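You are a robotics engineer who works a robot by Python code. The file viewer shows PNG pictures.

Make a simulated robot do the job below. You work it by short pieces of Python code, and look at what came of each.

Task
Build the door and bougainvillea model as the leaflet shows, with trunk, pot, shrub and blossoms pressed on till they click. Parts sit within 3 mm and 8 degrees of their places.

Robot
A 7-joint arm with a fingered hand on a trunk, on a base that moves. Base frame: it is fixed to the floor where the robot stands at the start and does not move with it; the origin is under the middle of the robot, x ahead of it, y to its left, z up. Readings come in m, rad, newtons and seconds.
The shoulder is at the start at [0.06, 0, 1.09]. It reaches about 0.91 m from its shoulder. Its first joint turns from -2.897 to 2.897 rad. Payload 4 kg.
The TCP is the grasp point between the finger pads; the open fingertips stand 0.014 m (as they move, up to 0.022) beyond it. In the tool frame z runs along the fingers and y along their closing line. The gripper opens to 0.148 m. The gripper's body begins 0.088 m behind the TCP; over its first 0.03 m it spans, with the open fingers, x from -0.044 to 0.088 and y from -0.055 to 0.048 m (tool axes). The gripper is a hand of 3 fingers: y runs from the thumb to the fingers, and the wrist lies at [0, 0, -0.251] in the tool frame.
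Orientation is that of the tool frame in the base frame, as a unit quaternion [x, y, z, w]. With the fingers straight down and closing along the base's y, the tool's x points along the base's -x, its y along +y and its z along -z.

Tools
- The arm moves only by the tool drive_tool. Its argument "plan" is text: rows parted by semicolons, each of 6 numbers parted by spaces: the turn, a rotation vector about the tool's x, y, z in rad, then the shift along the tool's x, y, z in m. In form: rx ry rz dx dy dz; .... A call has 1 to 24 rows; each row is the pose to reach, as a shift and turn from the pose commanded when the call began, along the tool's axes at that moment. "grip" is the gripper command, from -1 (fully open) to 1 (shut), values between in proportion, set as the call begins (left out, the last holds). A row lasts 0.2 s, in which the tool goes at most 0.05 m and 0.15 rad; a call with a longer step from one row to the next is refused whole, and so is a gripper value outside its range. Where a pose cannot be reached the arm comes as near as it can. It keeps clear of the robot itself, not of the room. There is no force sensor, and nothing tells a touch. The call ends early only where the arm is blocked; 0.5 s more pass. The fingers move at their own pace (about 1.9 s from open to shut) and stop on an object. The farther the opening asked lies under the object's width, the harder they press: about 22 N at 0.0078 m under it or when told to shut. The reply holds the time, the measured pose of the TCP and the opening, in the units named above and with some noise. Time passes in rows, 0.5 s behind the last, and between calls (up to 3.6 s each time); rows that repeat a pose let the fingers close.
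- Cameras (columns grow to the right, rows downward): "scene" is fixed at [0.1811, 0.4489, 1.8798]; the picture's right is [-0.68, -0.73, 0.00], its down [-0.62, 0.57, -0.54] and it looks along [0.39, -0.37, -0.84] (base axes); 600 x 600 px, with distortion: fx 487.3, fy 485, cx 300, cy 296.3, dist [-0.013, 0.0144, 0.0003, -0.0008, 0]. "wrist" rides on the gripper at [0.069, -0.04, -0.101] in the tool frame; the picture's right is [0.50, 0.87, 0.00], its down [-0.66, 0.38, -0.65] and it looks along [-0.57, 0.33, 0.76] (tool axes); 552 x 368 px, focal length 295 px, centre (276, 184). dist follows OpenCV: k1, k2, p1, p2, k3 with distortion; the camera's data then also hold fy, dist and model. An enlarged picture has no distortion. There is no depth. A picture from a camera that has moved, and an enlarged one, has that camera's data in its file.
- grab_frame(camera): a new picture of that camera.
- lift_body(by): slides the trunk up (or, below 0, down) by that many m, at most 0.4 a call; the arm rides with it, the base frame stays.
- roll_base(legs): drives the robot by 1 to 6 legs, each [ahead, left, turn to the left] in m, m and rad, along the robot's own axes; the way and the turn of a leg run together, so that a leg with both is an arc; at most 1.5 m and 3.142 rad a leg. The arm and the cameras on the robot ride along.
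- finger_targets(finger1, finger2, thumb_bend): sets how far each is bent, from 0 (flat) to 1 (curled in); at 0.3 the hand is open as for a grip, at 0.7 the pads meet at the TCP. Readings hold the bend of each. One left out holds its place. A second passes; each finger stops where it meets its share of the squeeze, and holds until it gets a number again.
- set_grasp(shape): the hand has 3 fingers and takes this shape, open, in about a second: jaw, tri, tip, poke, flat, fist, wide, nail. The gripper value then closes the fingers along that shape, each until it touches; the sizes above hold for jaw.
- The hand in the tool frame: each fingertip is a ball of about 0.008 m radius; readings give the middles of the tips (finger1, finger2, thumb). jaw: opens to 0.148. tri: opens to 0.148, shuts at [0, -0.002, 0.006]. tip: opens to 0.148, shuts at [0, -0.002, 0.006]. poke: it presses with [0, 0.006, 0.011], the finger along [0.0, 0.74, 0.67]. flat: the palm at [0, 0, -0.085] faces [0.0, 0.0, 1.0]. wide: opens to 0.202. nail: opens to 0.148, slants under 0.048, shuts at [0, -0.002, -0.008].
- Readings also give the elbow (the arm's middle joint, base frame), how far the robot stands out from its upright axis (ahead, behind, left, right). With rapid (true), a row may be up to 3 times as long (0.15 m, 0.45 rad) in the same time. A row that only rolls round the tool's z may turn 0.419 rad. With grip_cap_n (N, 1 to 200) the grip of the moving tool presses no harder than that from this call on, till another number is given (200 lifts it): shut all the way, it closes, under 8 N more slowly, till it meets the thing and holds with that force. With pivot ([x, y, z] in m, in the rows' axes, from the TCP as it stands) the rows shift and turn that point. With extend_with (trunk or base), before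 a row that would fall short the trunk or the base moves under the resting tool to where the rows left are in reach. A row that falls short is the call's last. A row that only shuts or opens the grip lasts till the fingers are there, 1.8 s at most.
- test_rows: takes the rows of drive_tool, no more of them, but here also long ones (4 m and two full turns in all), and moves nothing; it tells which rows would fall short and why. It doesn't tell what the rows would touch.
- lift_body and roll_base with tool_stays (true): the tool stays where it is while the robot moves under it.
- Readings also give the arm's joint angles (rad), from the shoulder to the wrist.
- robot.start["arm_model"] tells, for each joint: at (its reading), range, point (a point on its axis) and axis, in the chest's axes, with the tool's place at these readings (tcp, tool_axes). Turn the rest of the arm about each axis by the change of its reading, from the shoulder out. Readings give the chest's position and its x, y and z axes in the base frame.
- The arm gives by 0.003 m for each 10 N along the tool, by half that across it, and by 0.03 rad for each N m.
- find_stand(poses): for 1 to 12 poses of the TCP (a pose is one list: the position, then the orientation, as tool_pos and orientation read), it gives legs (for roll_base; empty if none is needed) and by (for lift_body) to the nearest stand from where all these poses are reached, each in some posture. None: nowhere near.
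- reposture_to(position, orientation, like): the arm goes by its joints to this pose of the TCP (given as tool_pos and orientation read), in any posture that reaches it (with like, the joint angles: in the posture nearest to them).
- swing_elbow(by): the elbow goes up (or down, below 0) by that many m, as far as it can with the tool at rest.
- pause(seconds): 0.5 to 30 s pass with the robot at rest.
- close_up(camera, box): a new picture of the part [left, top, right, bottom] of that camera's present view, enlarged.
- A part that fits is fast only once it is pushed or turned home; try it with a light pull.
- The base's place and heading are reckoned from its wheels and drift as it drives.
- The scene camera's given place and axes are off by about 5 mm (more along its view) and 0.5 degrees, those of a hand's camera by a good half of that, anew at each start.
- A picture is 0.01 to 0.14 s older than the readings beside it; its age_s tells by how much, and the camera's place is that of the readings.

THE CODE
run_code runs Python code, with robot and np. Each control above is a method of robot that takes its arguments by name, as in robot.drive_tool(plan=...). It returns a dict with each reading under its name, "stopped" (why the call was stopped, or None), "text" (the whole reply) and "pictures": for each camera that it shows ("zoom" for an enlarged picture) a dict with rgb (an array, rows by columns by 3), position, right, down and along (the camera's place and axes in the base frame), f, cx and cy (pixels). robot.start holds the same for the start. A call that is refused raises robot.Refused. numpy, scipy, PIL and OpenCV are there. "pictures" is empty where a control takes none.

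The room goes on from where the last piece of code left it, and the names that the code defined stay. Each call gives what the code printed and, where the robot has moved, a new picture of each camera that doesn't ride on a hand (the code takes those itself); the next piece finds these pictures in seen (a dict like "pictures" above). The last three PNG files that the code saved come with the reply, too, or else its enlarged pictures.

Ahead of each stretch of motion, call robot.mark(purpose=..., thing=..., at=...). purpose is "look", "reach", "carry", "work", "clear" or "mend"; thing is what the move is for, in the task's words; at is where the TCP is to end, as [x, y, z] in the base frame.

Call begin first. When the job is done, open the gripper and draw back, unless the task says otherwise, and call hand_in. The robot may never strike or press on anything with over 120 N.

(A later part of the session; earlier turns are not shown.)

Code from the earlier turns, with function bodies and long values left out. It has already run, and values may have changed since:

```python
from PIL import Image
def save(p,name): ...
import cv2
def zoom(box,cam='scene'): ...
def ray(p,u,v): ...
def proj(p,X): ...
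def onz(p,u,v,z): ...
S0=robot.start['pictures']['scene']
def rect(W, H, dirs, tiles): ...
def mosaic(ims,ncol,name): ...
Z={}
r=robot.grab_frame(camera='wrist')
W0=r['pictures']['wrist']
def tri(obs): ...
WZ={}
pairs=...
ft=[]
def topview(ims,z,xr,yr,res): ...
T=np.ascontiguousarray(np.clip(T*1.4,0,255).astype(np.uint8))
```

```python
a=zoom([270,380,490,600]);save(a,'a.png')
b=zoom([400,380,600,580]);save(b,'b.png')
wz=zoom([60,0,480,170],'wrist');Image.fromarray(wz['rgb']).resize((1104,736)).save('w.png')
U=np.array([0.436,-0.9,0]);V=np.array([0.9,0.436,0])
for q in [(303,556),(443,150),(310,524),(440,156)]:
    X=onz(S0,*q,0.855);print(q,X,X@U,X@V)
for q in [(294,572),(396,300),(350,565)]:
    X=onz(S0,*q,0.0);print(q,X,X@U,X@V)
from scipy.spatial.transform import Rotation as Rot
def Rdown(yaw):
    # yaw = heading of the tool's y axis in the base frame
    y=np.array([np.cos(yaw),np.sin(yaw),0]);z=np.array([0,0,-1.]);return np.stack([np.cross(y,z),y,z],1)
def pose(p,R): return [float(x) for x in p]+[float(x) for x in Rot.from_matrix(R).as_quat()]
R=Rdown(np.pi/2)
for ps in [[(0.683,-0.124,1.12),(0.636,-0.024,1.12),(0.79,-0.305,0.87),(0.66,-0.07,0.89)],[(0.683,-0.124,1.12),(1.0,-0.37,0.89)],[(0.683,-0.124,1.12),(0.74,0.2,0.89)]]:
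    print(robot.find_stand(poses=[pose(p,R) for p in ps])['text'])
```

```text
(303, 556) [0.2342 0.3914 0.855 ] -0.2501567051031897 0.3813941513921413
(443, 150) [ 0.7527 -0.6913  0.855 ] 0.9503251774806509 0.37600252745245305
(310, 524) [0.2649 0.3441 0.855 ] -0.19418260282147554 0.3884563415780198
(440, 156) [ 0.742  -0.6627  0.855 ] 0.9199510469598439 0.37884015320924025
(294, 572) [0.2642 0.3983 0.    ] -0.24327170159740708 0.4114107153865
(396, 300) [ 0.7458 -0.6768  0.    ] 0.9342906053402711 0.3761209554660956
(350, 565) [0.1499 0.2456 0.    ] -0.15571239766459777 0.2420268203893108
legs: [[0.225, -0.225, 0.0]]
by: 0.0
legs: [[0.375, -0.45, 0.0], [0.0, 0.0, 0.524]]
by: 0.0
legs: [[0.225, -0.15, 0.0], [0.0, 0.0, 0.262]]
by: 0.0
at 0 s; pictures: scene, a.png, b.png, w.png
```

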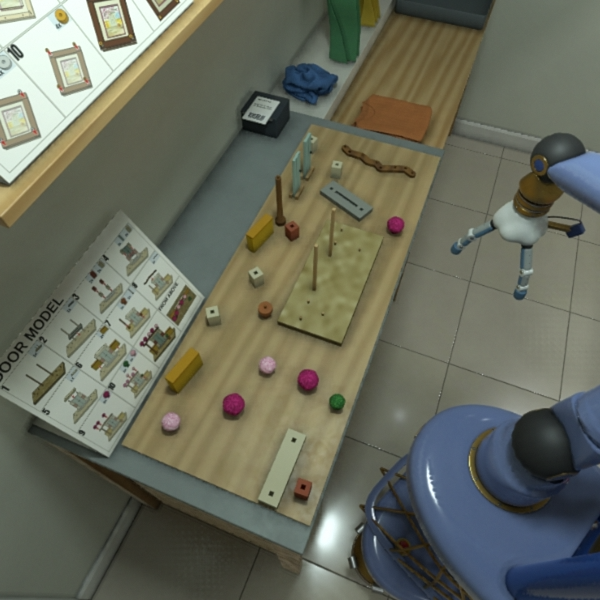

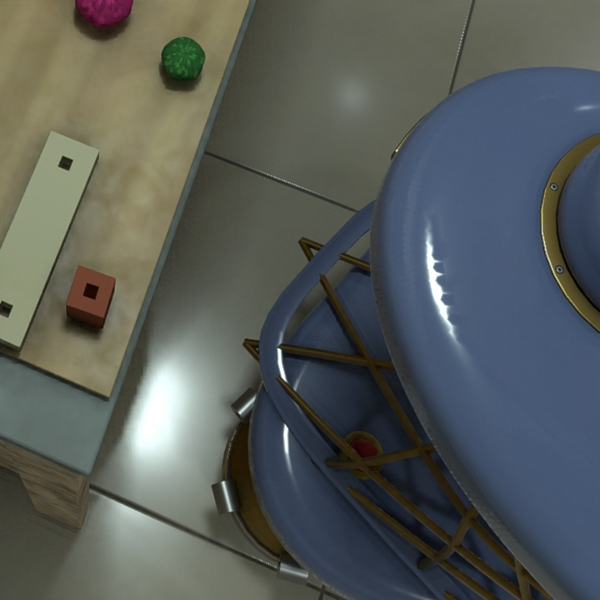

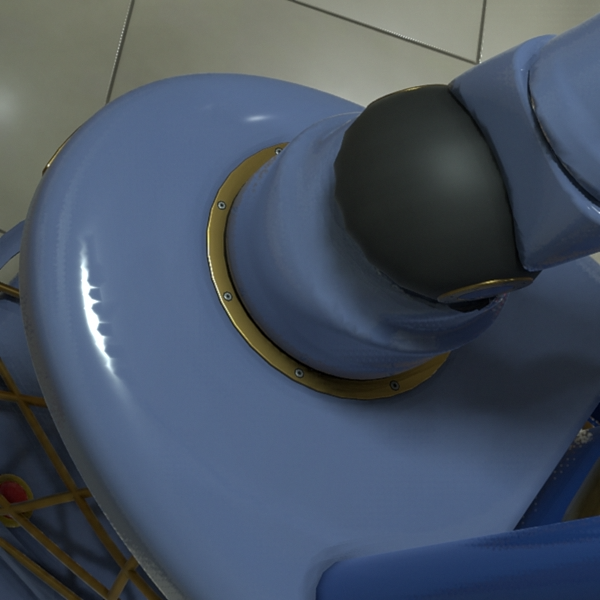

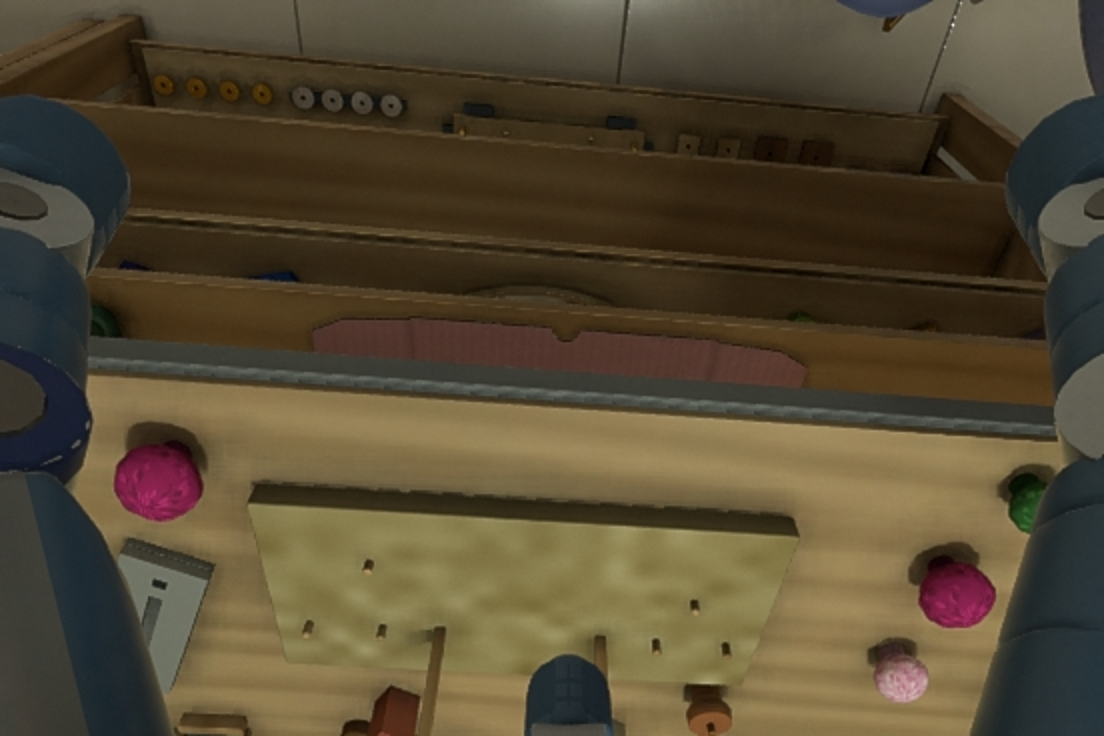

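```python
for nm,q in [('spike1',(302,240)),('spike2',(245,345)),('ring',(262,330)),('ring2',(300,260)),('ring3',(372,203)),('wheel',(215,490)),('wheel2',(237,405)),('wheel3',(290,575))]:
    print(nm,[onz(a,*q,z)[:2] for z in (0.05,0.1,0.2,0.3,0.4)])
for nm,q in [('chest',(372,250)),('chest',(392,160)),('chest',(440,100)),('chest',(520,68)),('chest',(598,80)),('chest',(420,430))]:
    print(nm,[onz(a,*q,z)[:2] for z in (0.75,0.8,0.85,0.9)])
print(tri([(a,302,240),(wz,886/2,30/2)]),tri([(a,245,345),(wz,886/2,30/2)]))
wz2=zoom([360,0,552,128],'wrist');Image.fromarray(wz2['rgb']).resize((1104,736)).save('w.png')
AM=robot.start['arm_model']
q0=np.array(AM['at']);QR=np.array(AM['range']);PT=np.array(AM['point']);AX=np.array(AM['axis']);AX/=np.linalg.norm(AX,axis=1)[:,None]
def fk(q,full=False):
    R=np.eye(3);t=np.zeros(3);pts=[];axs=[]
    for i in range(7):
        pts.append(R@PT[i]+t);axs.append(R@AX[i])
        Ri=Rot.from_rotvec(AX[i]*(q[i]-q0[i])).as_matrix()
        t=t+R@(PT[i]-Ri@PT[i]);R=R@Ri
    p=R@np.array(AM['tcp'])+t;Rt=R@np.array(AM['tool_axes']).T
    return (p,Rt,np.array(pts),np.array(axs)) if full else (p,Rt)
print(fk(np.zeros(7),True))
```

```text
spike1 [array([ 0.2895, -0.0557]), array([ 0.2866, -0.0419]), array([ 0.2807, -0.0143]), array([0.2747, 0.0132]), array([0.2688, 0.0408])]
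spike2 [array([0.2519, 0.096 ]), array([0.25  , 0.1057]), array([0.2461, 0.1249]), array([0.2423, 0.1442]), array([0.2384, 0.1635])]
ring [array([0.2493, 0.0667]), array([0.2474, 0.0771]), array([0.2437, 0.098 ]), array([0.24  , 0.1189]), array([0.2362, 0.1398])]
ring2 [array([ 0.2741, -0.0345]), array([ 0.2716, -0.0213]), array([0.2665, 0.0051]), array([0.2614, 0.0316]), array([0.2563, 0.058 ])]
ring3 [array([ 0.2571, -0.162 ]), array([ 0.2551, -0.1453]), array([ 0.2509, -0.1119]), array([ 0.2467, -0.0785]), array([ 0.2426, -0.0451])]
wheel [array([0.164 , 0.2432]), array([0.1645, 0.2488]), array([0.1654, 0.26  ]), array([0.1664, 0.2713]), array([0.1673, 0.2825])]
wheel2 [array([0.2106, 0.1548]), array([0.2098, 0.1628]), array([0.2082, 0.1789]), array([0.2066, 0.1949]), array([0.205, 0.211])]
wheel3 [array([0.0417, 0.2422]), array([0.0455, 0.2478]), array([0.0531, 0.2591]), array([0.0607, 0.2704]), array([0.0684, 0.2817])]
chest [array([0.2033, 0.101 ]), array([0.2023, 0.1164]), array([0.2013, 0.1318]), array([0.2003, 0.1472])]
chest [array([0.2399, 0.0314]), array([0.2373, 0.0499]), array([0.2347, 0.0684]), array([0.2321, 0.0868])]
chest [array([ 0.2451, -0.0402]), array([ 0.2422, -0.0185]), array([0.2394, 0.0031]), array([0.2366, 0.0247])]
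chest [array([ 0.2149, -0.1153]), array([ 0.2134, -0.0903]), array([ 0.2119, -0.0653]), array([ 0.2104, -0.0404])]
chest [array([ 0.1611, -0.1568]), array([ 0.162, -0.13 ]), array([ 0.1629, -0.1032]), array([ 0.1637, -0.0764])]
chest [array([0.0909, 0.1768]), array([0.0949, 0.1888]), array([0.0989, 0.2009]), array([0.1029, 0.2129])]
(array([0.2536, 0.0521, 0.4459]), [12.59, 12.59]) (array([0.2409, 0.1329, 0.243 ]), [3.61, 3.61])
(array([ 0.0601, -0.    ,  0.9109]), array([[ 0.0001, -1.    ,  0.0001],
       [ 1.    ,  0.0001,  0.    ],
       [-0.    ,  0.0001,  1.    ]]), array([[ 0.06  ,  0.    , -0.1617],
       [ 0.06  ,  0.    ,  0.0002],
       [ 0.06  , -0.    ,  0.1011],
       [ 0.0966, -0.    ,  0.3368],
       [ 0.0601,  0.    ,  0.4403],
       [ 0.0601, -0.0001,  0.6602],
       [ 0.0601, -0.    ,  0.7302]]), array([[ 0.    ,  0.    , -1.    ],
       [ 0.0001,  1.    ,  0.    ],
       [-0.    ,  0.    ,  1.    ],
       [ 0.    ,  1.    , -0.    ],
       [ 0.0001,  0.0001,  1.    ],
       [ 0.0001,  1.    , -0.0001],
       [ 0.0001,  0.    ,  1.    ]]))
at 0 s; pictures: w.png
```

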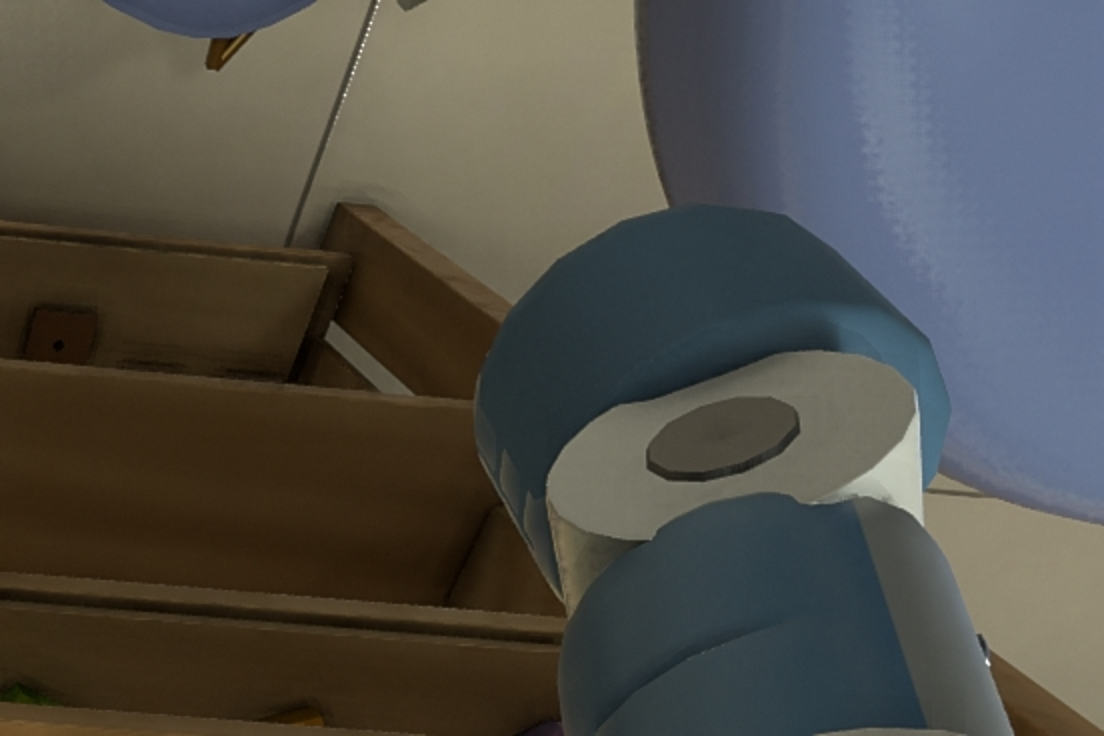

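```python
import time
for q in [(10,226),(222,2),(0,208),(200,8)]:
    print(q,[(round(float(onz(S0,*q,z)@U),3),round(float(onz(S0,*q,z)@V),3)) for z in (1.3,1.4,1.5,1.6)])
for q in [(165,245),(240,135),(0,392),(122,211),(205,297),(108,457)]:
    X=onz(S0,*q,0.85);print(q,X@U,X@V)
src=r'''
import numpy as np, cv2
from scipy.spatial.transform import Rotation as Rot
from scipy.optimize import least_squares
from scipy.ndimage import map_coordinates, gaussian_filter
def Rz(a): return np.array([[np.cos(a),-np.sin(a),0],[np.sin(a),np.cos(a),0],[0,0,1.]])
def T4(R=None,p=None):
    T=np.eye(4)
    if R is not None: T[:3,:3]=R
    if p is not None: T[:3,3]=p
    return T
def T6(x): return T4(Rot.from_rotvec(x[3:6]).as_matrix(),x[:3])
def v6(T): return np.r_[T[:3,3],Rot.from_matrix(T[:3,:3]).as_rotvec()]
def app(T,P): return np.asarray(P)@T[:3,:3].T+T[:3,3]
def camT(p):
    M=np.stack([p['right'],p['down'],p['along']],1);u,s,vt=np.linalg.svd(M);return T4(u@vt,p['position'])
def withT(p,T):
    q=dict(p);q['position']=T[:3,3];q['right']=T[:3,0];q['down']=T[:3,1];q['along']=T[:3,2];return q
'''
exec(src)
TOOL0=T4(np.array(AM['tool_axes']).T,np.array(AM['tcp'])+[0,0,1.0895])
u_,s_,vt_=np.linalg.svd(TOOL0[:3,:3]);TOOL0[:3,:3]=u_@vt_
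MOUNT=np.linalg.inv(TOOL0)@camT(W0);print(MOUNT)
```

```text
(10, 226) [(-0.021, 0.961), (-0.073, 0.857), (-0.126, 0.753), (-0.178, 0.649)]
(222, 2) [(0.714, 0.954), (0.535, 0.851), (0.356, 0.749), (0.176, 0.646)]
(0, 208) [(0.005, 1.001), (-0.052, 0.89), (-0.109, 0.779), (-0.166, 0.669)]
(200, 8) [(0.672, 0.989), (0.5, 0.88), (0.328, 0.772), (0.156, 0.663)]
(165, 245) 0.3112176032785052 0.9941158779564816
(240, 135) 0.7920118809682152 0.9955751894236482
(0, 392) -0.18986922963100258 1.1280723774710155
(122, 211) 0.3755527772858434 1.169304066041462
(205, 297) 0.20085050149381128 0.817173938286159
(108, 457) -0.22511098588449688 0.8237055925066449
[[ 0.5006 -0.6545 -0.5666  0.0692]
 [ 0.8657  0.379   0.3271 -0.0399]
 [ 0.0006 -0.6542  0.7563 -0.1009]
 [ 0.      0.      0.      1.    ]]
at 0 s; pictures: none, as the robot has not moved
```

```python
def leg_to(cur,tgt):
    # cur,tgt: x,y,heading ; constant twist
    d=Rz(-cur[2])[:2,:2]@(np.array(tgt[:2])-np.array(cur[:2]));th=tgt[2]-cur[2]
    if abs(th)>1e-4:
        Vm=np.array([[np.sin(th),-(1-np.cos(th))],[1-np.cos(th),np.sin(th)]])/th;d=np.linalg.solve(Vm,d)
    return [float(d[0]),float(d[1]),float(th)]
HEAD=0.451
U=np.array([np.sin(HEAD),-np.cos(HEAD),0]);V=np.array([np.cos(HEAD),np.sin(HEAD),0])
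t=0.27*U+0.068*V
leg=leg_to([0,0,0],[t[0],t[1],HEAD]);print(leg)
at=t+Rz(HEAD)@np.array([0.325,-0.226,1.129])
robot.mark(purpose='reach',thing='grey door sill',at=[float(x) for x in at])
r=robot.roll_base(legs=[leg]);print(r['text']);print(t,at)
W1=robot.grab_frame(camera='wrist')['pictures']['wrist']
print(camT(W1)@np.linalg.inv(MOUNT))
Image.fromarray(W1['rgb']).resize((1104,736),Image.LANCZOS).save('w.png')
```

```text
[0.1277284679613507, -0.2500738874935984, 0.451]
t: 2.0
tool_pos: [0.57, -0.271, 1.1292]
orientation: [-0.224, 0.975, -0.001, 0.0]
width: 0.148
shape: jaw
bend: [0.3, 0.3, 0.3]
fingertips: [[0.0703, 0.0405, 0.0056], [-0.0707, 0.0408, 0.0062], [0.0003, -0.0822, 0.0065]]
joint angles: [-0.942, -0.379, -1.339, 1.859, -0.374, 1.388, -1.88]
elbow: [0.2471, -0.3074, 1.4085]
trunk travel left (down, up): [-0.525, 0.065]
robot x, y, heading: [0.1779, -0.2074, 0.452]
stands out: [0.407, 0.348, 0.328, 0.317]
chest position: [0.1779, -0.2091, 1.0888]
chest axes: [[0.8993, 0.4372, 0.0003], [-0.4372, 0.8993, -0.0007], [-0.0006, 0.0004, 1.0]]
[ 0.1789 -0.2134  0.    ] [ 0.5699 -0.2751  1.129 ]
[[-0.8997 -0.4366 -0.0008  0.5692]
 [-0.4366  0.8997 -0.0011 -0.2703]
 [ 0.0012 -0.0006 -1.      1.1293]
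 [ 0.      0.      0.      1.    ]]
at 2 s; pictures: scene, w.png
```

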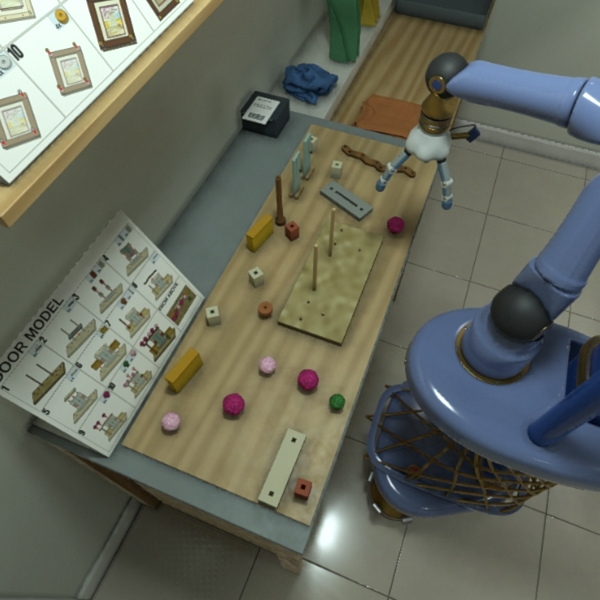

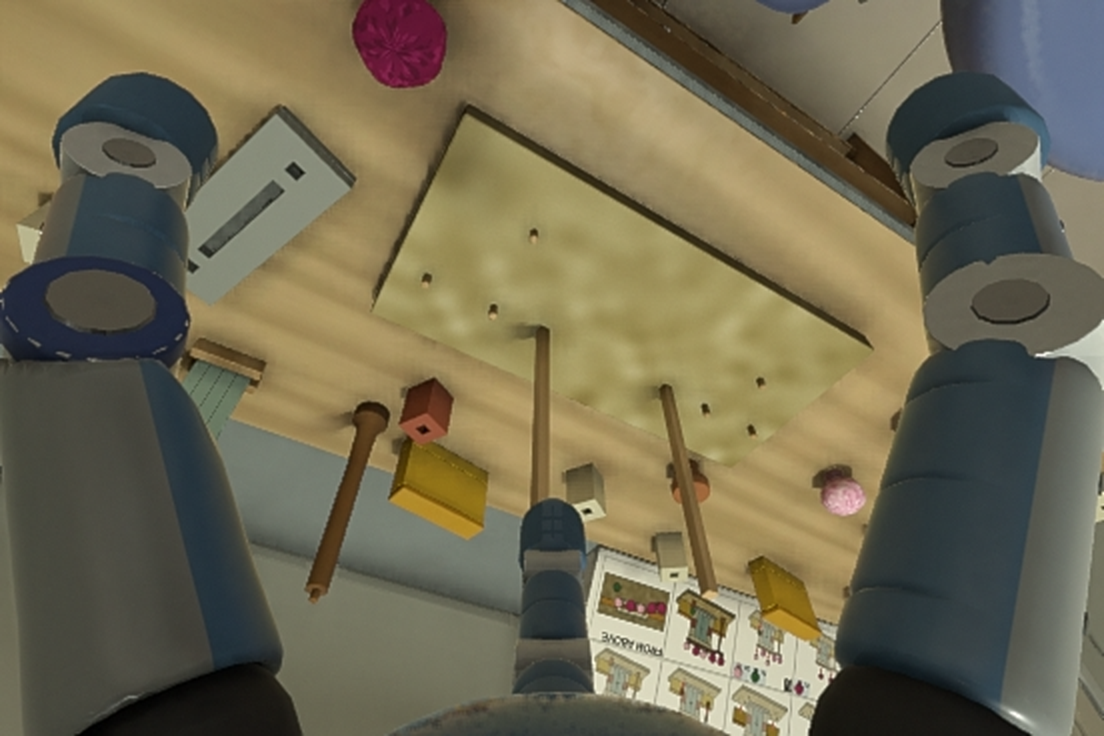

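```python
STAND=[1]
def wshot(k=4,box=None):
    # high-resolution wrist picture stitched from enlargements
    w,h=552//k,368//k if 368%k==0 else None
    x0,y0,x1,y1=box if box is not None else (0,0,552,368)
    big=np.zeros((368*k,552*k,3),np.uint8);p=None
    for i in range(k):
        for j in range(k):
            b=[i*w,j*h,(i+1)*w,(j+1)*h]
            if b[2]<=x0 or b[0]>=x1 or b[3]<=y0 or b[1]>=y1: continue
            p=zoom(b,'wrist');big[j*368:(j+1)*368,i*552:(i+1)*552]=p['rgb']
    s=dict(p);s.update(rgb=big,cx=276.*k,cy=184.*k,cam='wrist',stand=STAND[0]);s['T']=camT(s);s['tool']=s['T']@np.linalg.inv(MOUNT)
    return s
def sshot(X=None,box=None,size=100):
    if box is None:
        c=proj(S0,X);box=[c[0]-size/2,c[1]-size/2,c[0]+size/2,c[1]+size/2]
        box=[int(box[0]),int(box[1]),int(box[0])+size,int(box[1])+size]
    s=dict(zoom(box));s['cam']='scene';s['T']=camT(s);s['stand']=STAND[0];return s
SH={}
SH['w1']=wshot();print(SH['w1']['f'],SH['w1']['tool'])
save(SH['w1'],'w.png')
h=sshot(box=[385,85,485,185]);save(h,'hand.png');SH['hand1']=h
SH['hand1b']=sshot(box=[365,115,465,215]);save(SH['hand1b'],'a.png')
```

```text
1180.8 [[-0.8997 -0.4366 -0.0008  0.5692]
 [-0.4366  0.8997 -0.0011 -0.2703]
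 [ 0.0012 -0.0006 -1.      1.1293]
 [ 0.      0.      0.      1.    ]]
at 2 s; pictures: hand.png, a.png
```

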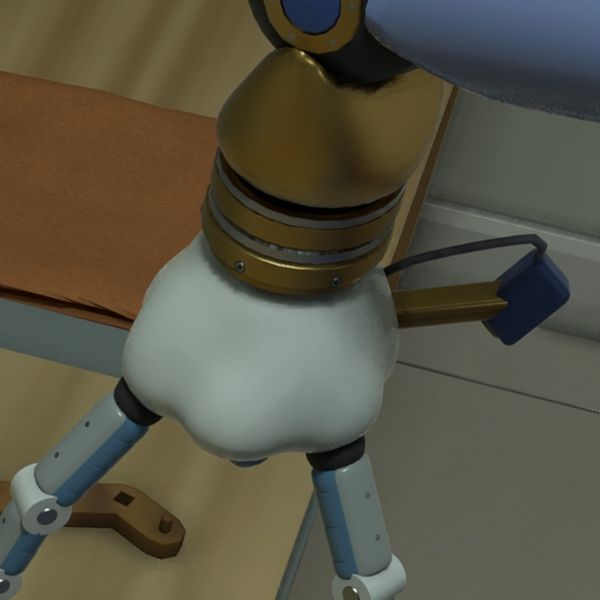

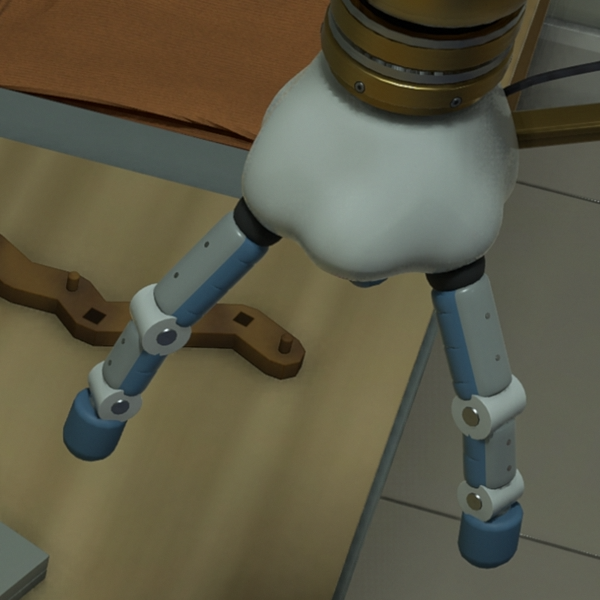

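```python
src2=r'''
P={}
for k in range(6): P['ds%d'%k]=0.;P['dm%d'%k]=0.
def stand_init(i):
    for k in ('x','y','a'): P.setdefault('st%d%s'%(i,k),0.)
for i in range(12): stand_init(i)
PIV=np.array([0.66,-0.075,0])
def Tstand(i,P):
    R=Rz(P['st%da'%i]);return T4(R,PIV-R@PIV+[P['st%dx'%i],P['st%dy'%i],P.get('st%dz'%i,0.)])
def camtrue(s,P):
    if s['cam']=='scene': return s['T']@T6(np.array([P['ds%d'%k] for k in range(6)]))
    return Tstand(s['stand'],P)@s['T']@T6(np.array([P['dm%d'%k] for k in range(6)]))
def tooltrue(s,P): return Tstand(s['stand'],P)@s['tool']
def pj(s,T,X):
    Y=(X-T[:3,3])@T[:3,:3];return np.stack([s['cx']+s['f']*Y[...,0]/Y[...,2],s['cy']+s['f']*Y[...,1]/Y[...,2]],-1)
def cal(s): return withT(s,camtrue(s,P))
def seg(A,B,n,vis,w=1.,m=0.1):
    t=np.linspace(m,1-m,n)[:,None];A=np.asarray(A,float);B=np.asarray(B,float)
    return (A+(B-A)*t,np.tile(B-A,(n,1)),np.full(n,bool(vis)),np.full(n,w))
def box(T,hx,hy,z0,z1,c,n=8,bottom=0.3,top=1.,side=1.,nz=None):
    cl=app(np.linalg.inv(T),c);out=[]
    C=[(hx,-hy),(hx,hy),(-hx,hy),(-hx,-hy)]
    fv=[cl[0]>hx,cl[1]>hy,cl[0]<-hx,cl[1]<-hy];tv=cl[2]>z1
    for i in range(4):
        a,b=C[i],C[(i+1)%4]
        if top: out.append(seg((*a,z1),(*b,z1),n,tv or fv[i],top))
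        if bottom: out.append(seg((*a,z0),(*b,z0),n,fv[i],bottom))
        if side: out.append(seg((*b,z0),(*b,z1),nz or n,fv[i] or fv[(i+1)%4],side*(0.5 if fv[i] and fv[(i+1)%4] else 1)))
    return [(app(T,p),t@T[:3,:3].T,v,w) for p,t,v,w in out]
def hole(T,x,y,hx,hy,z,n=4,w=1.):
    C=[(x+hx,y-hy,z),(x+hx,y+hy,z),(x-hx,y+hy,z),(x-hx,y-hy,z)]
    out=[seg(C[i],C[(i+1)%4],n,True,w,0.2) for i in range(4)]
    return [(app(T,p),t@T[:3,:3].T,v,w) for p,t,v,w in out]
def cyl(T,x,y,r0,r1,z0,z1,c,n=5,w=1.):
    cl=app(np.linalg.inv(T),c);d=cl[:2]-[x,y];D=np.linalg.norm(d);a=np.arctan2(d[1],d[0]);out=[]
    for sg in (1,-1):
        pts=[]
        for r,z in ((r0,z0),(r1,z1)):
            re=r0+(r1-r0)*(cl[2]-z0)/(z1-z0)
            b=a+sg*np.arccos(np.clip(re/D,-1,1));pts.append((x+r*np.cos(b),y+r*np.sin(b),z))
        out.append(seg(pts[0],pts[1],n,True,w))
    return [(app(T,p),t@T[:3,:3].T,v,w) for p,t,v,w in out]
def circ(T,x,y,r,z,c,part='all',n=6,w=1.):
    cl=app(np.linalg.inv(T),c);a=np.arctan2(cl[1]-y,cl[0]-x);out=[]
    arcs={'near':[(-1.2,0),(0,1.2)],'far':[(np.pi-1.4,np.pi),(np.pi,np.pi+1.4)]};arcs['all']=arcs['near']+arcs['far']
    for a0,a1 in arcs[part]:
        b=a+np.linspace(a0,a1,n+1)[:-1]+(a1-a0)/2/n
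        out.append((np.stack([x+r*np.cos(b),y+r*np.sin(b),np.full(n,z)],1),np.stack([-np.sin(b),np.cos(b),0*b],1),np.full(n,True),np.full(n,w)))
    return [(app(T,p),t@T[:3,:3].T,v,w) for p,t,v,w in out]
def cat(L):
    return (np.vstack([l[0] for l in L]),np.vstack([l[1] for l in L]),np.concatenate([l[2] for l in L]),np.concatenate([l[3] for l in L]),np.concatenate([np.full(len(l[0]),i) for i,l in enumerate(L)]))
def smooth(s):
    if 'sm' not in s: s['sm']=cv2.GaussianBlur(np.asarray(s['rgb']),(0,0),0.6)
    return s['sm']
def fingermask(s,uv):
    m=np.zeros(len(uv),bool)
    if 'mask' in s:
        h,w=s['mask'].shape;k=w/s['rgb'].shape[1]
        m=s['mask'][np.clip((uv[:,1]*k).astype(int),0,h-1),np.clip((uv[:,0]*k).astype(int),0,w-1)]>0
    return m
class Obs:
    def __init__(o,s,fn,w=1.): o.s=s;o.fn=fn;o.w=w;o.ok=None
    def pts(o,P):
        T=camtrue(o.s,P);X,t,v,w,e=cat(o.fn(P,T[:3,3],o.s));return T,X,t,v,w,e
    def search(o,P,mm):
        s=o.s;T,X,t,v,w,e=o.pts(P);uv=pj(s,T,X);tt=pj(s,T,X+1e-4*t/np.linalg.norm(t,axis=1)[:,None])-uv
        tt/=np.linalg.norm(tt,axis=1)[:,None]+1e-12;n=np.stack([-tt[:,1],tt[:,0]],1)
        dep=(X-T[:3,3])@T[:3,2];ppm=s['f']/np.maximum(dep,0.02)/1000
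        rad=float(np.clip(mm*np.median(ppm),2.5,70));im=smooth(s);H,W=im.shape[:2]
        ok=v&(dep>0.02)&(uv[:,0]>rad+3)&(uv[:,0]<W-rad-3)&(uv[:,1]>rad+3)&(uv[:,1]<H-rad-3)&~fingermask(s,uv)
        ss=np.arange(-np.ceil(rad)-2,np.ceil(rad)+2.01,0.5);prof=0
        for d in (-3,-2,-1,0,1,2,3):
            Q=(uv[:,None]+ss[None,:,None]*n[:,None]+d*tt[:,None]-0.5).astype(np.float32)
            prof=prof+cv2.remap(im,Q[...,0],Q[...,1],cv2.INTER_LINEAR).astype(float)/7
        ok&=(prof.sum(2).min(1)>0.5)
        from scipy.ndimage import gaussian_filter1d
        g=gaussian_filter1d(prof,1.6,axis=1,order=1,mode='nearest')*2;G=np.linalg.norm(g,axis=2)
        pk=(G>np.roll(G,1,1))&(G>=np.roll(G,-1,1));pk[:,:3]=False;pk[:,-3:]=False
        sc=np.sqrt(G)*pk*np.exp(-0.5*(ss/(rad*0.8))**2);j=sc.argmax(1);i=np.arange(len(j));j=np.clip(j,1,len(ss)-2)
        a,b,c=G[i,j-1],G[i,j],G[i,j+1];off=ss[j]+0.25*(a-c)/np.minimum(a-2*b+c,-1e-9)
        ok&=(b>1.2)&(sc.max(1)>0)
        o.q=uv+np.clip(off,-99,99)[:,None]*n;o.n=n;o.ok=ok;o.ppm=ppm;o.wt=w*np.minimum(1,b/4);o.vis=v
    def res(o,P):
        T,X,t,v,w,e=o.pts(P);return ((pj(o.s,T,X)-o.q)*o.n).sum(1)[o.ok]
    def sig(o): return np.hypot(0.5,0.08*o.ppm[o.ok])
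def fit(obs,free,mms=(3,2,1,0.6),prior=None,frozen=(),verbose=True,extra=None):
    prior=prior or {}
    for mm in mms:
        for o in obs: o.search(P,mm)
        allo=list(obs)+list(frozen)
        for it in range(4):
            def R(P): return np.concatenate([o.res(P)/o.sig() for o in allo])
            r=R(P);w0=np.concatenate([o.w*o.wt[o.ok] for o in allo])
            cs=np.concatenate([np.maximum(1.2,(mm*0.25*o.ppm[o.ok]/o.sig())) if o in obs else np.full(o.ok.sum(),1.2) for o in allo])
            w=w0/(1+(r/cs)**2);J=np.zeros((len(r),len(free)))
            for k,nm in enumerate(free):
                Q=dict(P);Q[nm]+=1e-5;J[:,k]=(R(Q)-r)/1e-5
            A=J.T@(J*w[:,None]);b=-J.T@(w*r)
            for k,nm in enumerate(free):
                mu,sd=prior.get(nm,(P[nm],0.02));A[k,k]+=1/sd**2;b[k]+=(mu-P[nm])/sd**2
            if extra:
                e=extra(P);Je=np.stack([(extra({**P,nm:P[nm]+1e-5})-e)/1e-5 for nm in free],1);A+=Je.T@Je;b-=Je.T@e
            d=np.linalg.solve(A,b)
            for k,nm in enumerate(free): P[nm]+=d[k]
    sd=np.sqrt(np.diag(np.linalg.inv(A)))
    if verbose:
        print('  '.join('%s=%.2f(%.2f)'%(nm,P[nm]*1000,sd[k]*1000) for k,nm in enumerate(free)))
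        print('med|res| mm, n:',[(round(float(np.median(np.abs(o.res(P)/o.ppm[o.ok]))),2) if o.ok.any() else None,int(o.ok.sum())) for o in obs])
def overlay(obs,size=600,pad=25,gain=1.3):
    s=obs[0].s;uvs=[]
    for o in obs:
        T,X,t,v,w,e=o.pts(P);uvs.append((pj(s,T,X),v,e,o))
    al=np.vstack([u[v] for u,v,e,o in uvs]);H,W=s['rgb'].shape[:2];al=np.clip(al,0,[W,H])
    lo=al.min(0)-pad;hi=al.max(0)+pad;c=(lo+hi)/2;h=(hi-lo).max()/2;k=size/(2*h);o0=c-h
    M=np.array([[k,0,-k*(o0[0]-0.5)-0.5],[0,k,-k*(o0[1]-0.5)-0.5]])
    im=cv2.warpAffine(np.asarray(s['rgb']),M,(size,size),flags=cv2.INTER_LINEAR);im=np.ascontiguousarray(np.clip(im*gain,0,255).astype(np.uint8))
    for u,v,e,o in uvs:
        q=(u-o0)*k-0.5
        for i in np.where(v)[0]:
            if np.abs(q[i]).max()>5000: continue
            good=o.ok is not None and o.ok[i] and abs((u[i]-o.q[i])@o.n[i])<max(1.5,0.25*o.ppm[i])
            cv2.circle(im,(int(q[i,0]*16),int(q[i,1]*16)),20,(0,255,0) if good else (255,0,0),-1,cv2.LINE_AA,4)
    return im
def Tp(P,n,z=None): return T4(Rz(P[n+'a']),[P[n+'x'],P[n+'y'],P['zt'] if z is None else z])
def Tplate(P): return T4(Rz(P['pla']),[P['plx'],P['ply'],P['zt']+P['plh']])
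def m_plate(P,c,s):
    T=Tplate(P)@T4(None,[0,P['plo'],0]);return box(T,P['plhx'],P['plhy'],-P['plh'],0,c,n=24,side=0)
def m_posts(P,c,s):
    L=[]
    for sg in (-1,1): L+=box(Tplate(P)@T4(None,[sg*P['pd'],0,0]),P['pw'],P['pw'],0,P['ph'],c,n=3,bottom=0,nz=16)
    return L
def pinxy(P): return {'wl2':(-P['w2'],0),'wl1':(-P['w1'],0),'wr1':(P['w1'],0),'wr2':(P['w2'],0),'tr':(P['trx'],P['try']),'pot':(P['ptx'],P['pty'])}
def m_pins(P,c,s):
    L=[];T=Tplate(P)
    for k,(x,y) in pinxy(P).items():
        h=P['pinh'] if k[0]=='w' else P['pinh2']
        L+=cyl(T,x,y,P['pinr'],P['pinr'],0.001,h-0.002,c,n=3)+circ(T,x,y,P['pinr'],0,c,'near',2,0.5)
    return L
def g_block(T,P,c,bottom=0.3): return box(T,P['bw'],P['bw'],0,P['bh'],c,bottom=bottom)+hole(T,0,0,P['hw'],P['hw'],P['bh'])
def g_sill(T,P,c,bottom=0.3): return box(T,P['shx'],P['shy'],0,P['sh'],c,n=14,side=0,bottom=bottom)+hole(T,P['pd'],0,P['shw'],P['shw'],P['sh'])+hole(T,-P['pd'],0,P['shw'],P['shw'],P['sh'])+hole(T,0,0,P['slx'],P['sly'],P['sh'],n=8)
def ontable(n,g): return lambda P,c,s: g(Tp(P,n),P,c)
'''
exec(src2)
def adopt(p,cam,stand):
    s=dict(p);s['cam']=cam;s['stand']=stand;s['T']=camT(s);s['tool']=s['T']@np.linalg.inv(MOUNT);return s
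for k in WZ: SH['w0'+k]=adopt(WZ[k],'wrist',0)
for k in Z: SH['s'+k]=adopt(Z[k],'scene',0)
# hand-clicked point bundle first
w1=SH['w1']
pts1={'c_nr':(465,112),'c_nl':(872,349),'c_fr':(372,310),'c_fl':(732,465),'pot_pin':(533,237),'wr2':(426,283),'wr1':(492,315),'tr_pin':(762,385),'wl1':(707,413),'wl2':(753,433),'red':(423,430),'sillh':(294,171)}
mosaic([np.asarray(Image.fromarray(w1['rgb']).crop((350,150,1850,1300)))],1,'w.png')
names=list(pairs);X0=np.array([tri(pairs[k])[0] for k in names]);ob=[]
for i,k in enumerate(names):
    (p,u,v),(p2,u2,v2)=pairs[k];ob+=[(i,adopt(p,'scene',0),u,v,1.5),(i,adopt(p2,'wrist',0),u2,v2,1.5)]
    if k in pts1: ob.append((i,w1,pts1[k][0]*2,pts1[k][1]*2,3))
cn=['ds%d'%k for k in range(6)]+['dm%d'%k for k in range(6)]+['st0x','st0y','st0a']
csd=np.array([.004,.004,.007,.006,.006,.006,.002,.002,.003,.004,.004,.004,.006,.006,.01])
def rs(x):
    Q=dict(P);Q.update(zip(cn,x[:15]));X=x[15:].reshape(-1,3)
    return np.concatenate([(pj(s,camtrue(s,Q),X[i])-[u,v])/sg for i,s,u,v,sg in ob]+[x[:15]/csd])
so=least_squares(rs,np.r_[np.zeros(15),X0.ravel()]);P.update(zip(cn,so.x[:15]));print(so.x[:15]*1000,np.abs(so.fun).max())
XB=dict(zip(names,so.x[15:].reshape(-1,3)))
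for k in XB: print(k,XB[k])
```

```text
[ 1.3518  1.1821 -0.7557 -1.9001  4.797  -2.696  -0.2152  0.2883  0.2425 -0.7326  0.3013  1.6703  1.7615  1.5622  7.6143] 1.0756007293471914
c_nr [ 0.6252 -0.2743  0.8869]
c_nl [0.4811 0.0299 0.8856]
c_fr [ 0.7671 -0.2068  0.8874]
c_fl [0.6228 0.0987 0.8857]
c_nl_b [0.4813 0.0297 0.8671]
pot_pin [ 0.6357 -0.1934  0.8962]
wr2 [ 0.7135 -0.2068  0.8983]
wr1 [ 0.6927 -0.1618  0.8979]
tr_pin [0.5635 0.0095 0.8946]
wl1 [0.6111 0.0114 0.8966]
wl2 [0.5899 0.0562 0.8959]
postR [ 0.676  -0.1254  1.0611]
red [ 0.8006 -0.1105  0.9088]
sillh [ 0.7325 -0.3054  0.8832]
at 2 s; pictures: w.png
```

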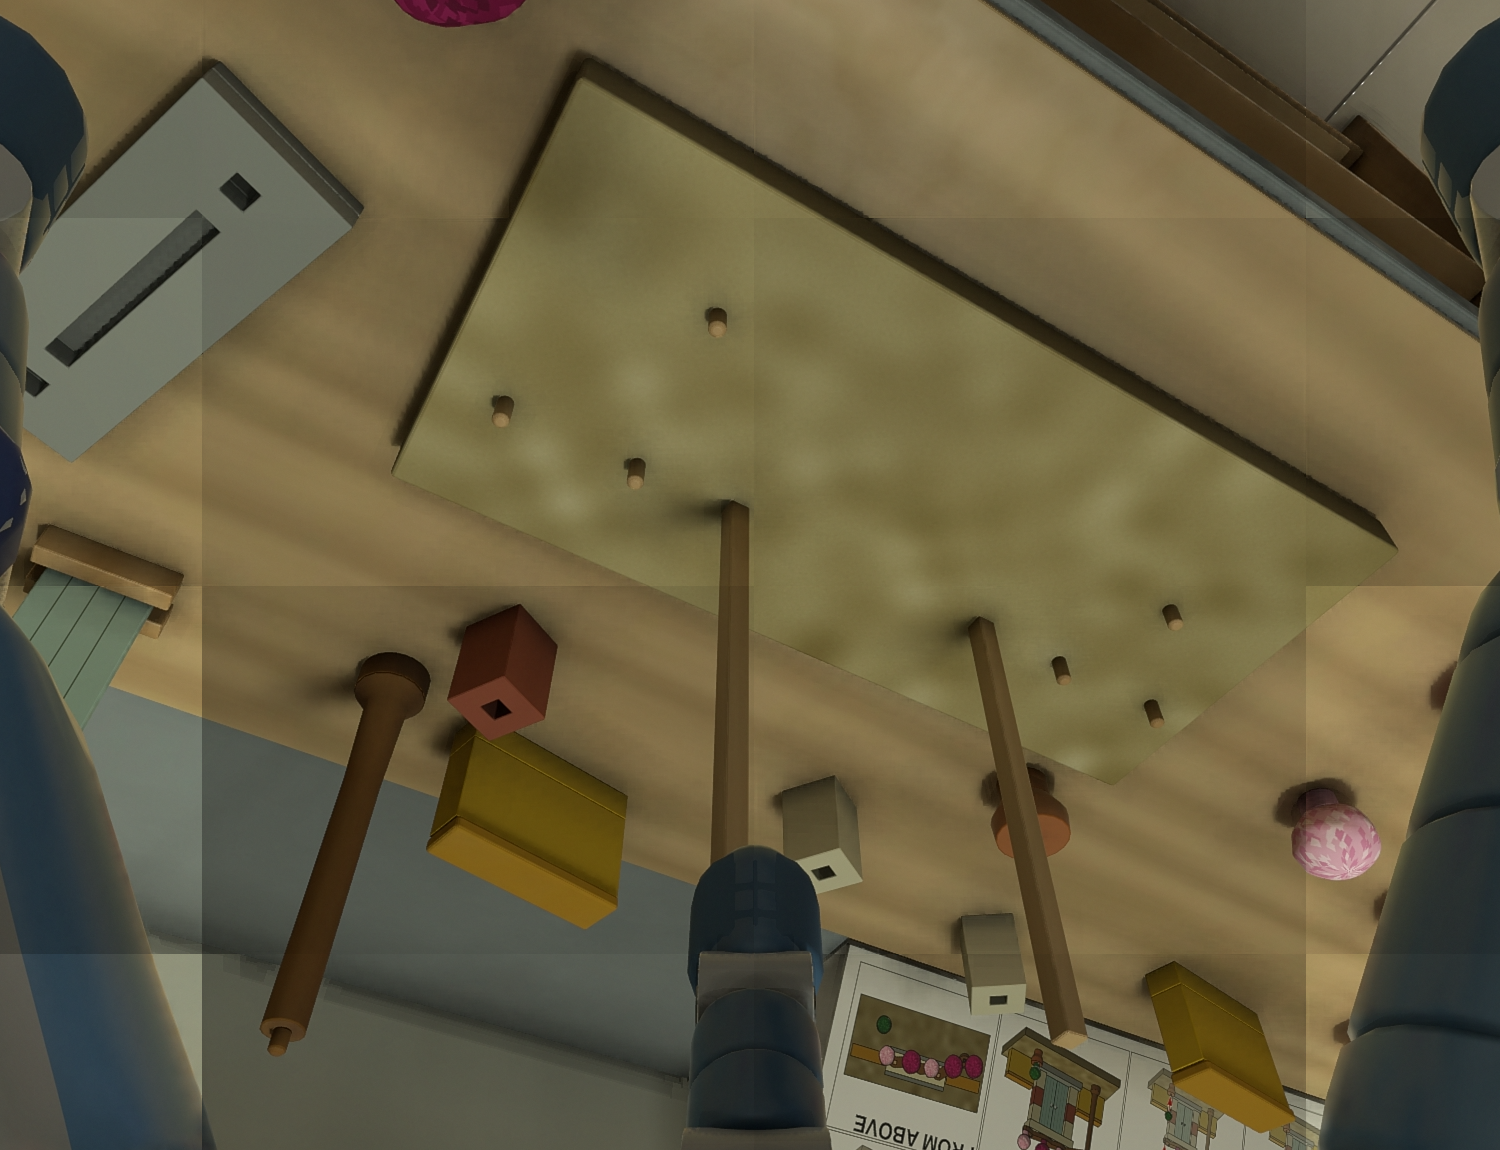

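```python
src3=r'''
from scipy.spatial.transform import Slerp
def PO(p,yaw): return T4(Rdown(yaw),np.asarray(p,float))
def yaw_of(T): return float(np.arctan2(T[1,1],T[0,1]))
def gripw(w): return float(np.clip(1-2*w/0.148,-1,1))
def path(T0,wps,blend=0.03,vmax=0.046,wmax=0.14,acc=0.018,end=None):
    Ts=[T0]+list(wps);ps=np.array([T[:3,3] for T in Ts]);n=len(Ts)
    sl=Slerp(np.arange(n),Rot.from_matrix(np.array([T[:3,:3] for T in Ts])))
    lin=lambda s:np.stack([np.interp(s,np.arange(n),ps[:,k]) for k in range(3)],-1)
    s=np.linspace(0,n-1,200*(n-1)+1);p=lin(s);sr=s.copy();Ls=np.linalg.norm(np.diff(ps,axis=0),axis=1)
    for i in range(1,n-1):
        if blend<=0 or Ls[i-1]<1e-6 or Ls[i]<1e-6: continue
        a=min(0.5,blend/Ls[i-1]);b=min(0.5,blend/Ls[i]);m=(s>=i-a)&(s<=i+b);t=((s[m]-(i-a))/(a+b))
        p[m]=((1-t)**2)[:,None]*lin(i-a)+(2*t*(1-t))[:,None]*ps[i]+(t**2)[:,None]*lin(i+b)
        sr[m]=(1-t)**2*(i-a)+2*t*(1-t)*i+t**2*(i+b)
    Rs=sl(np.clip(sr,0,n-1));ang=(Rs[:-1].inv()*Rs[1:]).magnitude()
    d=np.maximum(np.linalg.norm(np.diff(p,axis=0),axis=1),ang*vmax/wmax)+1e-9;D=np.r_[0,np.cumsum(d)];Lt=D[-1]
    N=1
    while True:
        k=np.arange(N);v=np.minimum(np.minimum(vmax,acc*(k+1)),(end or acc*0.7)+acc*(N-1-k))
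        if v.sum()>=Lt: break
        N+=1
    c=np.cumsum(v)*Lt/v.sum();out=[]
    for x in c:
        pp=np.array([np.interp(x,D,p[:,k]) for k in range(3)]);out.append(T4(sl(np.clip(np.interp(x,D,sr),0,n-1)).as_matrix(),pp))
    out[-1]=Ts[-1];return out
def plan_of(T0,Ts):
    rows=[]
    for T in Ts:
        x=v6(np.linalg.inv(T0)@T);rows.append(' '.join('%.5f'%a for a in np.r_[x[3:],x[:3]]))
    return '; '.join(rows)
def toolT(r):
    return T4(Rot.from_quat(r['orientation']).as_matrix(),r['tool_pos'])
ST={}
def brief(r):
    print('t',r['t'],'pos',r['tool_pos'],'w',r['width'],'q',r['joint angles'],'elbow',r['elbow'],'stopped',r['stopped'])
    ex=[l for l in r['text'].split('\n') if not any(l.startswith(k) for k in ('t:','tool_pos','orientation','width','shape','bend','fingertips','joint angles','elbow','trunk travel','robot x','stands out','chest'))]
    if ex: print(ex)
def rows(Ts,**kw):
    for i in range(0,len(Ts),24):
        part=Ts[i:i+24];r=robot.drive_tool(plan=plan_of(ST['cmd'],part),**kw);ST['cmd']=part[-1].copy();ST['r']=r
        e=v6(np.linalg.inv(ST['cmd'])@toolT(r));brief(r)
        if r['stopped'] or np.linalg.norm(e[:3])>0.012: print('DEVIATION',e);ST['bad']=True;raise RuntimeError('stopped')
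    return r
def go(*wps,grip=None,cap=None,**kw):
    Ts=path(ST['cmd'],wps,**kw);a={}
    if grip is not None: a['grip']=grip
    if cap is not None: a['grip_cap_n']=cap
    return rows(Ts,**a)
def test(*wps,**kw):
    Ts=path(ST['cmd'],wps,**kw);print(len(Ts),'rows');k=int(np.ceil(len(Ts)/24));Ts=Ts[::-1][::k][::-1]
    print(robot.test_rows(plan=plan_of(ST['cmd'],Ts))['text'])
def setgrip(g,cap=None):
    a={'grip':g}
    if cap is not None: a['grip_cap_n']=cap
    r=rows([ST['cmd']],**a);print(r['fingertips'],r['bend']);return r
def mark(pu,th,T): robot.mark(purpose=pu,thing=th,at=[round(float(x),4) for x in (T[:3,3] if np.ndim(T)==2 else T)])
def wshot(k=4,box=None):
    full=robot.grab_frame(camera='wrist')['pictures']['wrist']['rgb']
    w,h=552//k,368//k
    x0,y0,x1,y1=box if box is not None else (0,0,552,368)
    big=cv2.resize(np.asarray(full),(552*k,368*k),interpolation=cv2.INTER_CUBIC);p=None
    for i in range(k):
        for j in range(k):
            b=[i*w,j*h,(i+1)*w,(j+1)*h]
            if b[2]<=x0 or b[0]>=x1 or b[3]<=y0 or b[1]>=y1: continue
            p=zoom(b,'wrist');t=np.asarray(p['rgb']).astype(np.float32);ref=big[j*368:(j+1)*368,i*552:(i+1)*552].astype(np.float32)
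            bl=lambda a:cv2.GaussianBlur(a,(0,0),25)
            g=np.median((bl(ref)+2)/(bl(t)+2))
            big[j*368:(j+1)*368,i*552:(i+1)*552]=np.clip(t*g,0,255)
    s=dict(p);s.update(rgb=big,cx=276.*k,cy=184.*k,cam='wrist',stand=STAND[0]);s['T']=camT(s);s['tool']=s['T']@np.linalg.inv(MOUNT)
    s['tips']=np.array(ST['r']['fingertips']);s['cmd']=ST['cmd'].copy();s['read']=toolT(ST['r'])
    return s
def show(s,name='w.png',k=0.5,gain=1.2):
    im=Image.fromarray(np.clip(np.asarray(s['rgb'])*gain,0,255).astype(np.uint8));im.resize((int(im.width*k),int(im.height*k)),Image.LANCZOS).save(name)
'''
exec(src3)
ST['r']=r
ST['cmd']=PO(SH['w1']['tool'][:3,3],np.pi/2+0.452)
G=PO([0.7875,-0.292,0.975],np.radians(91.5))
test(G)
mark('reach','grey door sill',G)
go(G,grip=gripw(0.11))
SH['w2']=wshot();show(SH['w2']);print(SH['w2']['tool'],ST['r']['fingertips'])
```

```text
8 rows
every row is in reach
fingertips at the last pose, as now bent (base frame): [[0.716, -0.254, 0.969], [0.858, -0.251, 0.969], [0.791, -0.375, 0.969]]
t 4.0 pos [0.7881, -0.2921, 0.9733] w 0.1075 q [-2.005, -0.935, -2.185, 1.218, -0.738, 1.34, -1.375] elbow [0.4708, -0.3402, 1.2749] stopped None
["joints allow a turn about the tool's z of: [4.538, -1.745]"]
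[[-0.9997 -0.0252 -0.0046  0.79  ]
 [-0.0253  0.9997  0.0017 -0.2914]
 [ 0.0045  0.0018 -1.      0.972 ]
 [ 0.      0.      0.      1.    ]] [[0.055, 0.0299, 0.006], [-0.0539, 0.0321, 0.0059], [0.0002, -0.0626, 0.0054]]
at 4 s; pictures: scene, w.png
```

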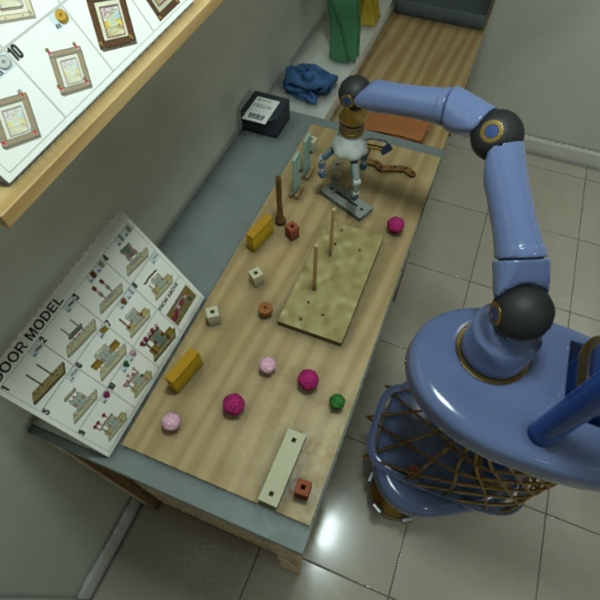

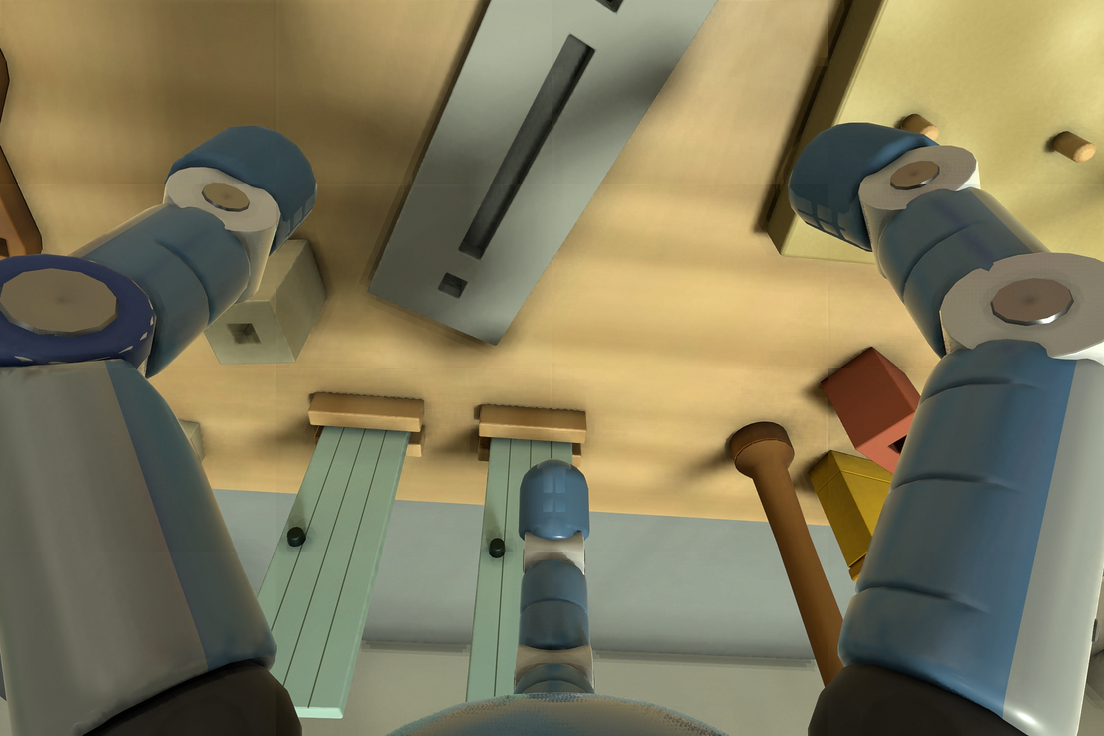

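```python
print(ST['r']['text'])
def fkT(r):
    p,R=fk(np.array(r['joint angles']));C=np.array(r['chest axes']).T
    return T4(C@R,C@p+np.array(r['chest position']))
print(fkT(ST['r']))
for i in range(2):
    p=robot.grab_frame(camera='wrist');print(p.keys(),v6(np.linalg.inv(ST['cmd'])@camT(p['pictures']['wrist'])@np.linalg.inv(MOUNT))*1000)
for i in range(2):
    r=robot.pause(seconds=0.5);print(r['t'],v6(np.linalg.inv(ST['cmd'])@toolT(r))*1000,v6(np.linalg.inv(ST['cmd'])@fkT(r))*1000,r['chest position'],r['chest axes'])
    p=robot.grab_frame(camera='wrist');print('cam',v6(np.linalg.inv(ST['cmd'])@camT(p['pictures']['wrist'])@np.linalg.inv(MOUNT))*1000)
```

```text
t: 4.0
tool_pos: [0.7881, -0.2921, 0.9733]
orientation: [-0.013, 1.0, 0.001, -0.001]
width: 0.1075
shape: jaw
bend: [0.4, 0.41, 0.41]
fingertips: [[0.055, 0.0299, 0.006], [-0.0539, 0.0321, 0.0059], [0.0002, -0.0626, 0.0054]]
joint angles: [-2.005, -0.935, -2.185, 1.218, -0.738, 1.34, -1.375]
elbow: [0.4708, -0.3402, 1.2749]
joints allow a turn about the tool's z of: [4.538, -1.745]
trunk travel left (down, up): [-0.525, 0.065]
robot x, y, heading: [0.1776, -0.2072, 0.452]
stands out: [0.595, 0.348, 0.327, 0.42]
chest position: [0.1783, -0.2093, 1.0888]
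chest axes: [[0.8997, 0.4365, -0.0001], [-0.4365, 0.8997, 0.0], [0.0001, 0.0, 1.0]]
[[-0.9997 -0.0261 -0.0022  0.7885]
 [-0.0261  0.9996  0.0033 -0.2915]
 [ 0.0021  0.0033 -1.      0.973 ]
 [ 0.      0.      0.      1.    ]]
dict_keys(['stopped', 'text', 'taken', 'pictures']) [-2.5207  0.5681  3.0307 -1.8247  4.5181  0.9308]
dict_keys(['stopped', 'text', 'taken', 'pictures']) [-2.5207  0.5681  3.0307 -1.8247  4.5181  0.9308]
4.5 [-0.6945 -0.2183  2.     -1.9997 -0.0262  0.1814] [-0.7271  0.185   2.4847 -1.4446  1.0436 -0.9568] [0.1783, -0.2094, 1.0888] [[0.8997, 0.4364, -0.0001], [-0.4364, 0.8997, 0.0001], [0.0001, 0.0, 1.0]]
cam [-2.6092  0.4533  3.3074 -1.5345  2.5584  0.7553]
5.0 [-0.7945 -0.2209  2.     -1.9997 -0.0262  0.1814] [-0.7271  0.185   2.4847 -1.4446  1.0436 -0.9568] [0.1783, -0.2094, 1.0888] [[0.8997, 0.4364, -0.0001], [-0.4364, 0.8997, 0.0001], [0.0001, 0.0, 1.0]]
cam [-2.614   0.4666  3.2988 -1.6402  2.4955  0.717 ]
at 5 s; pictures: scene
```

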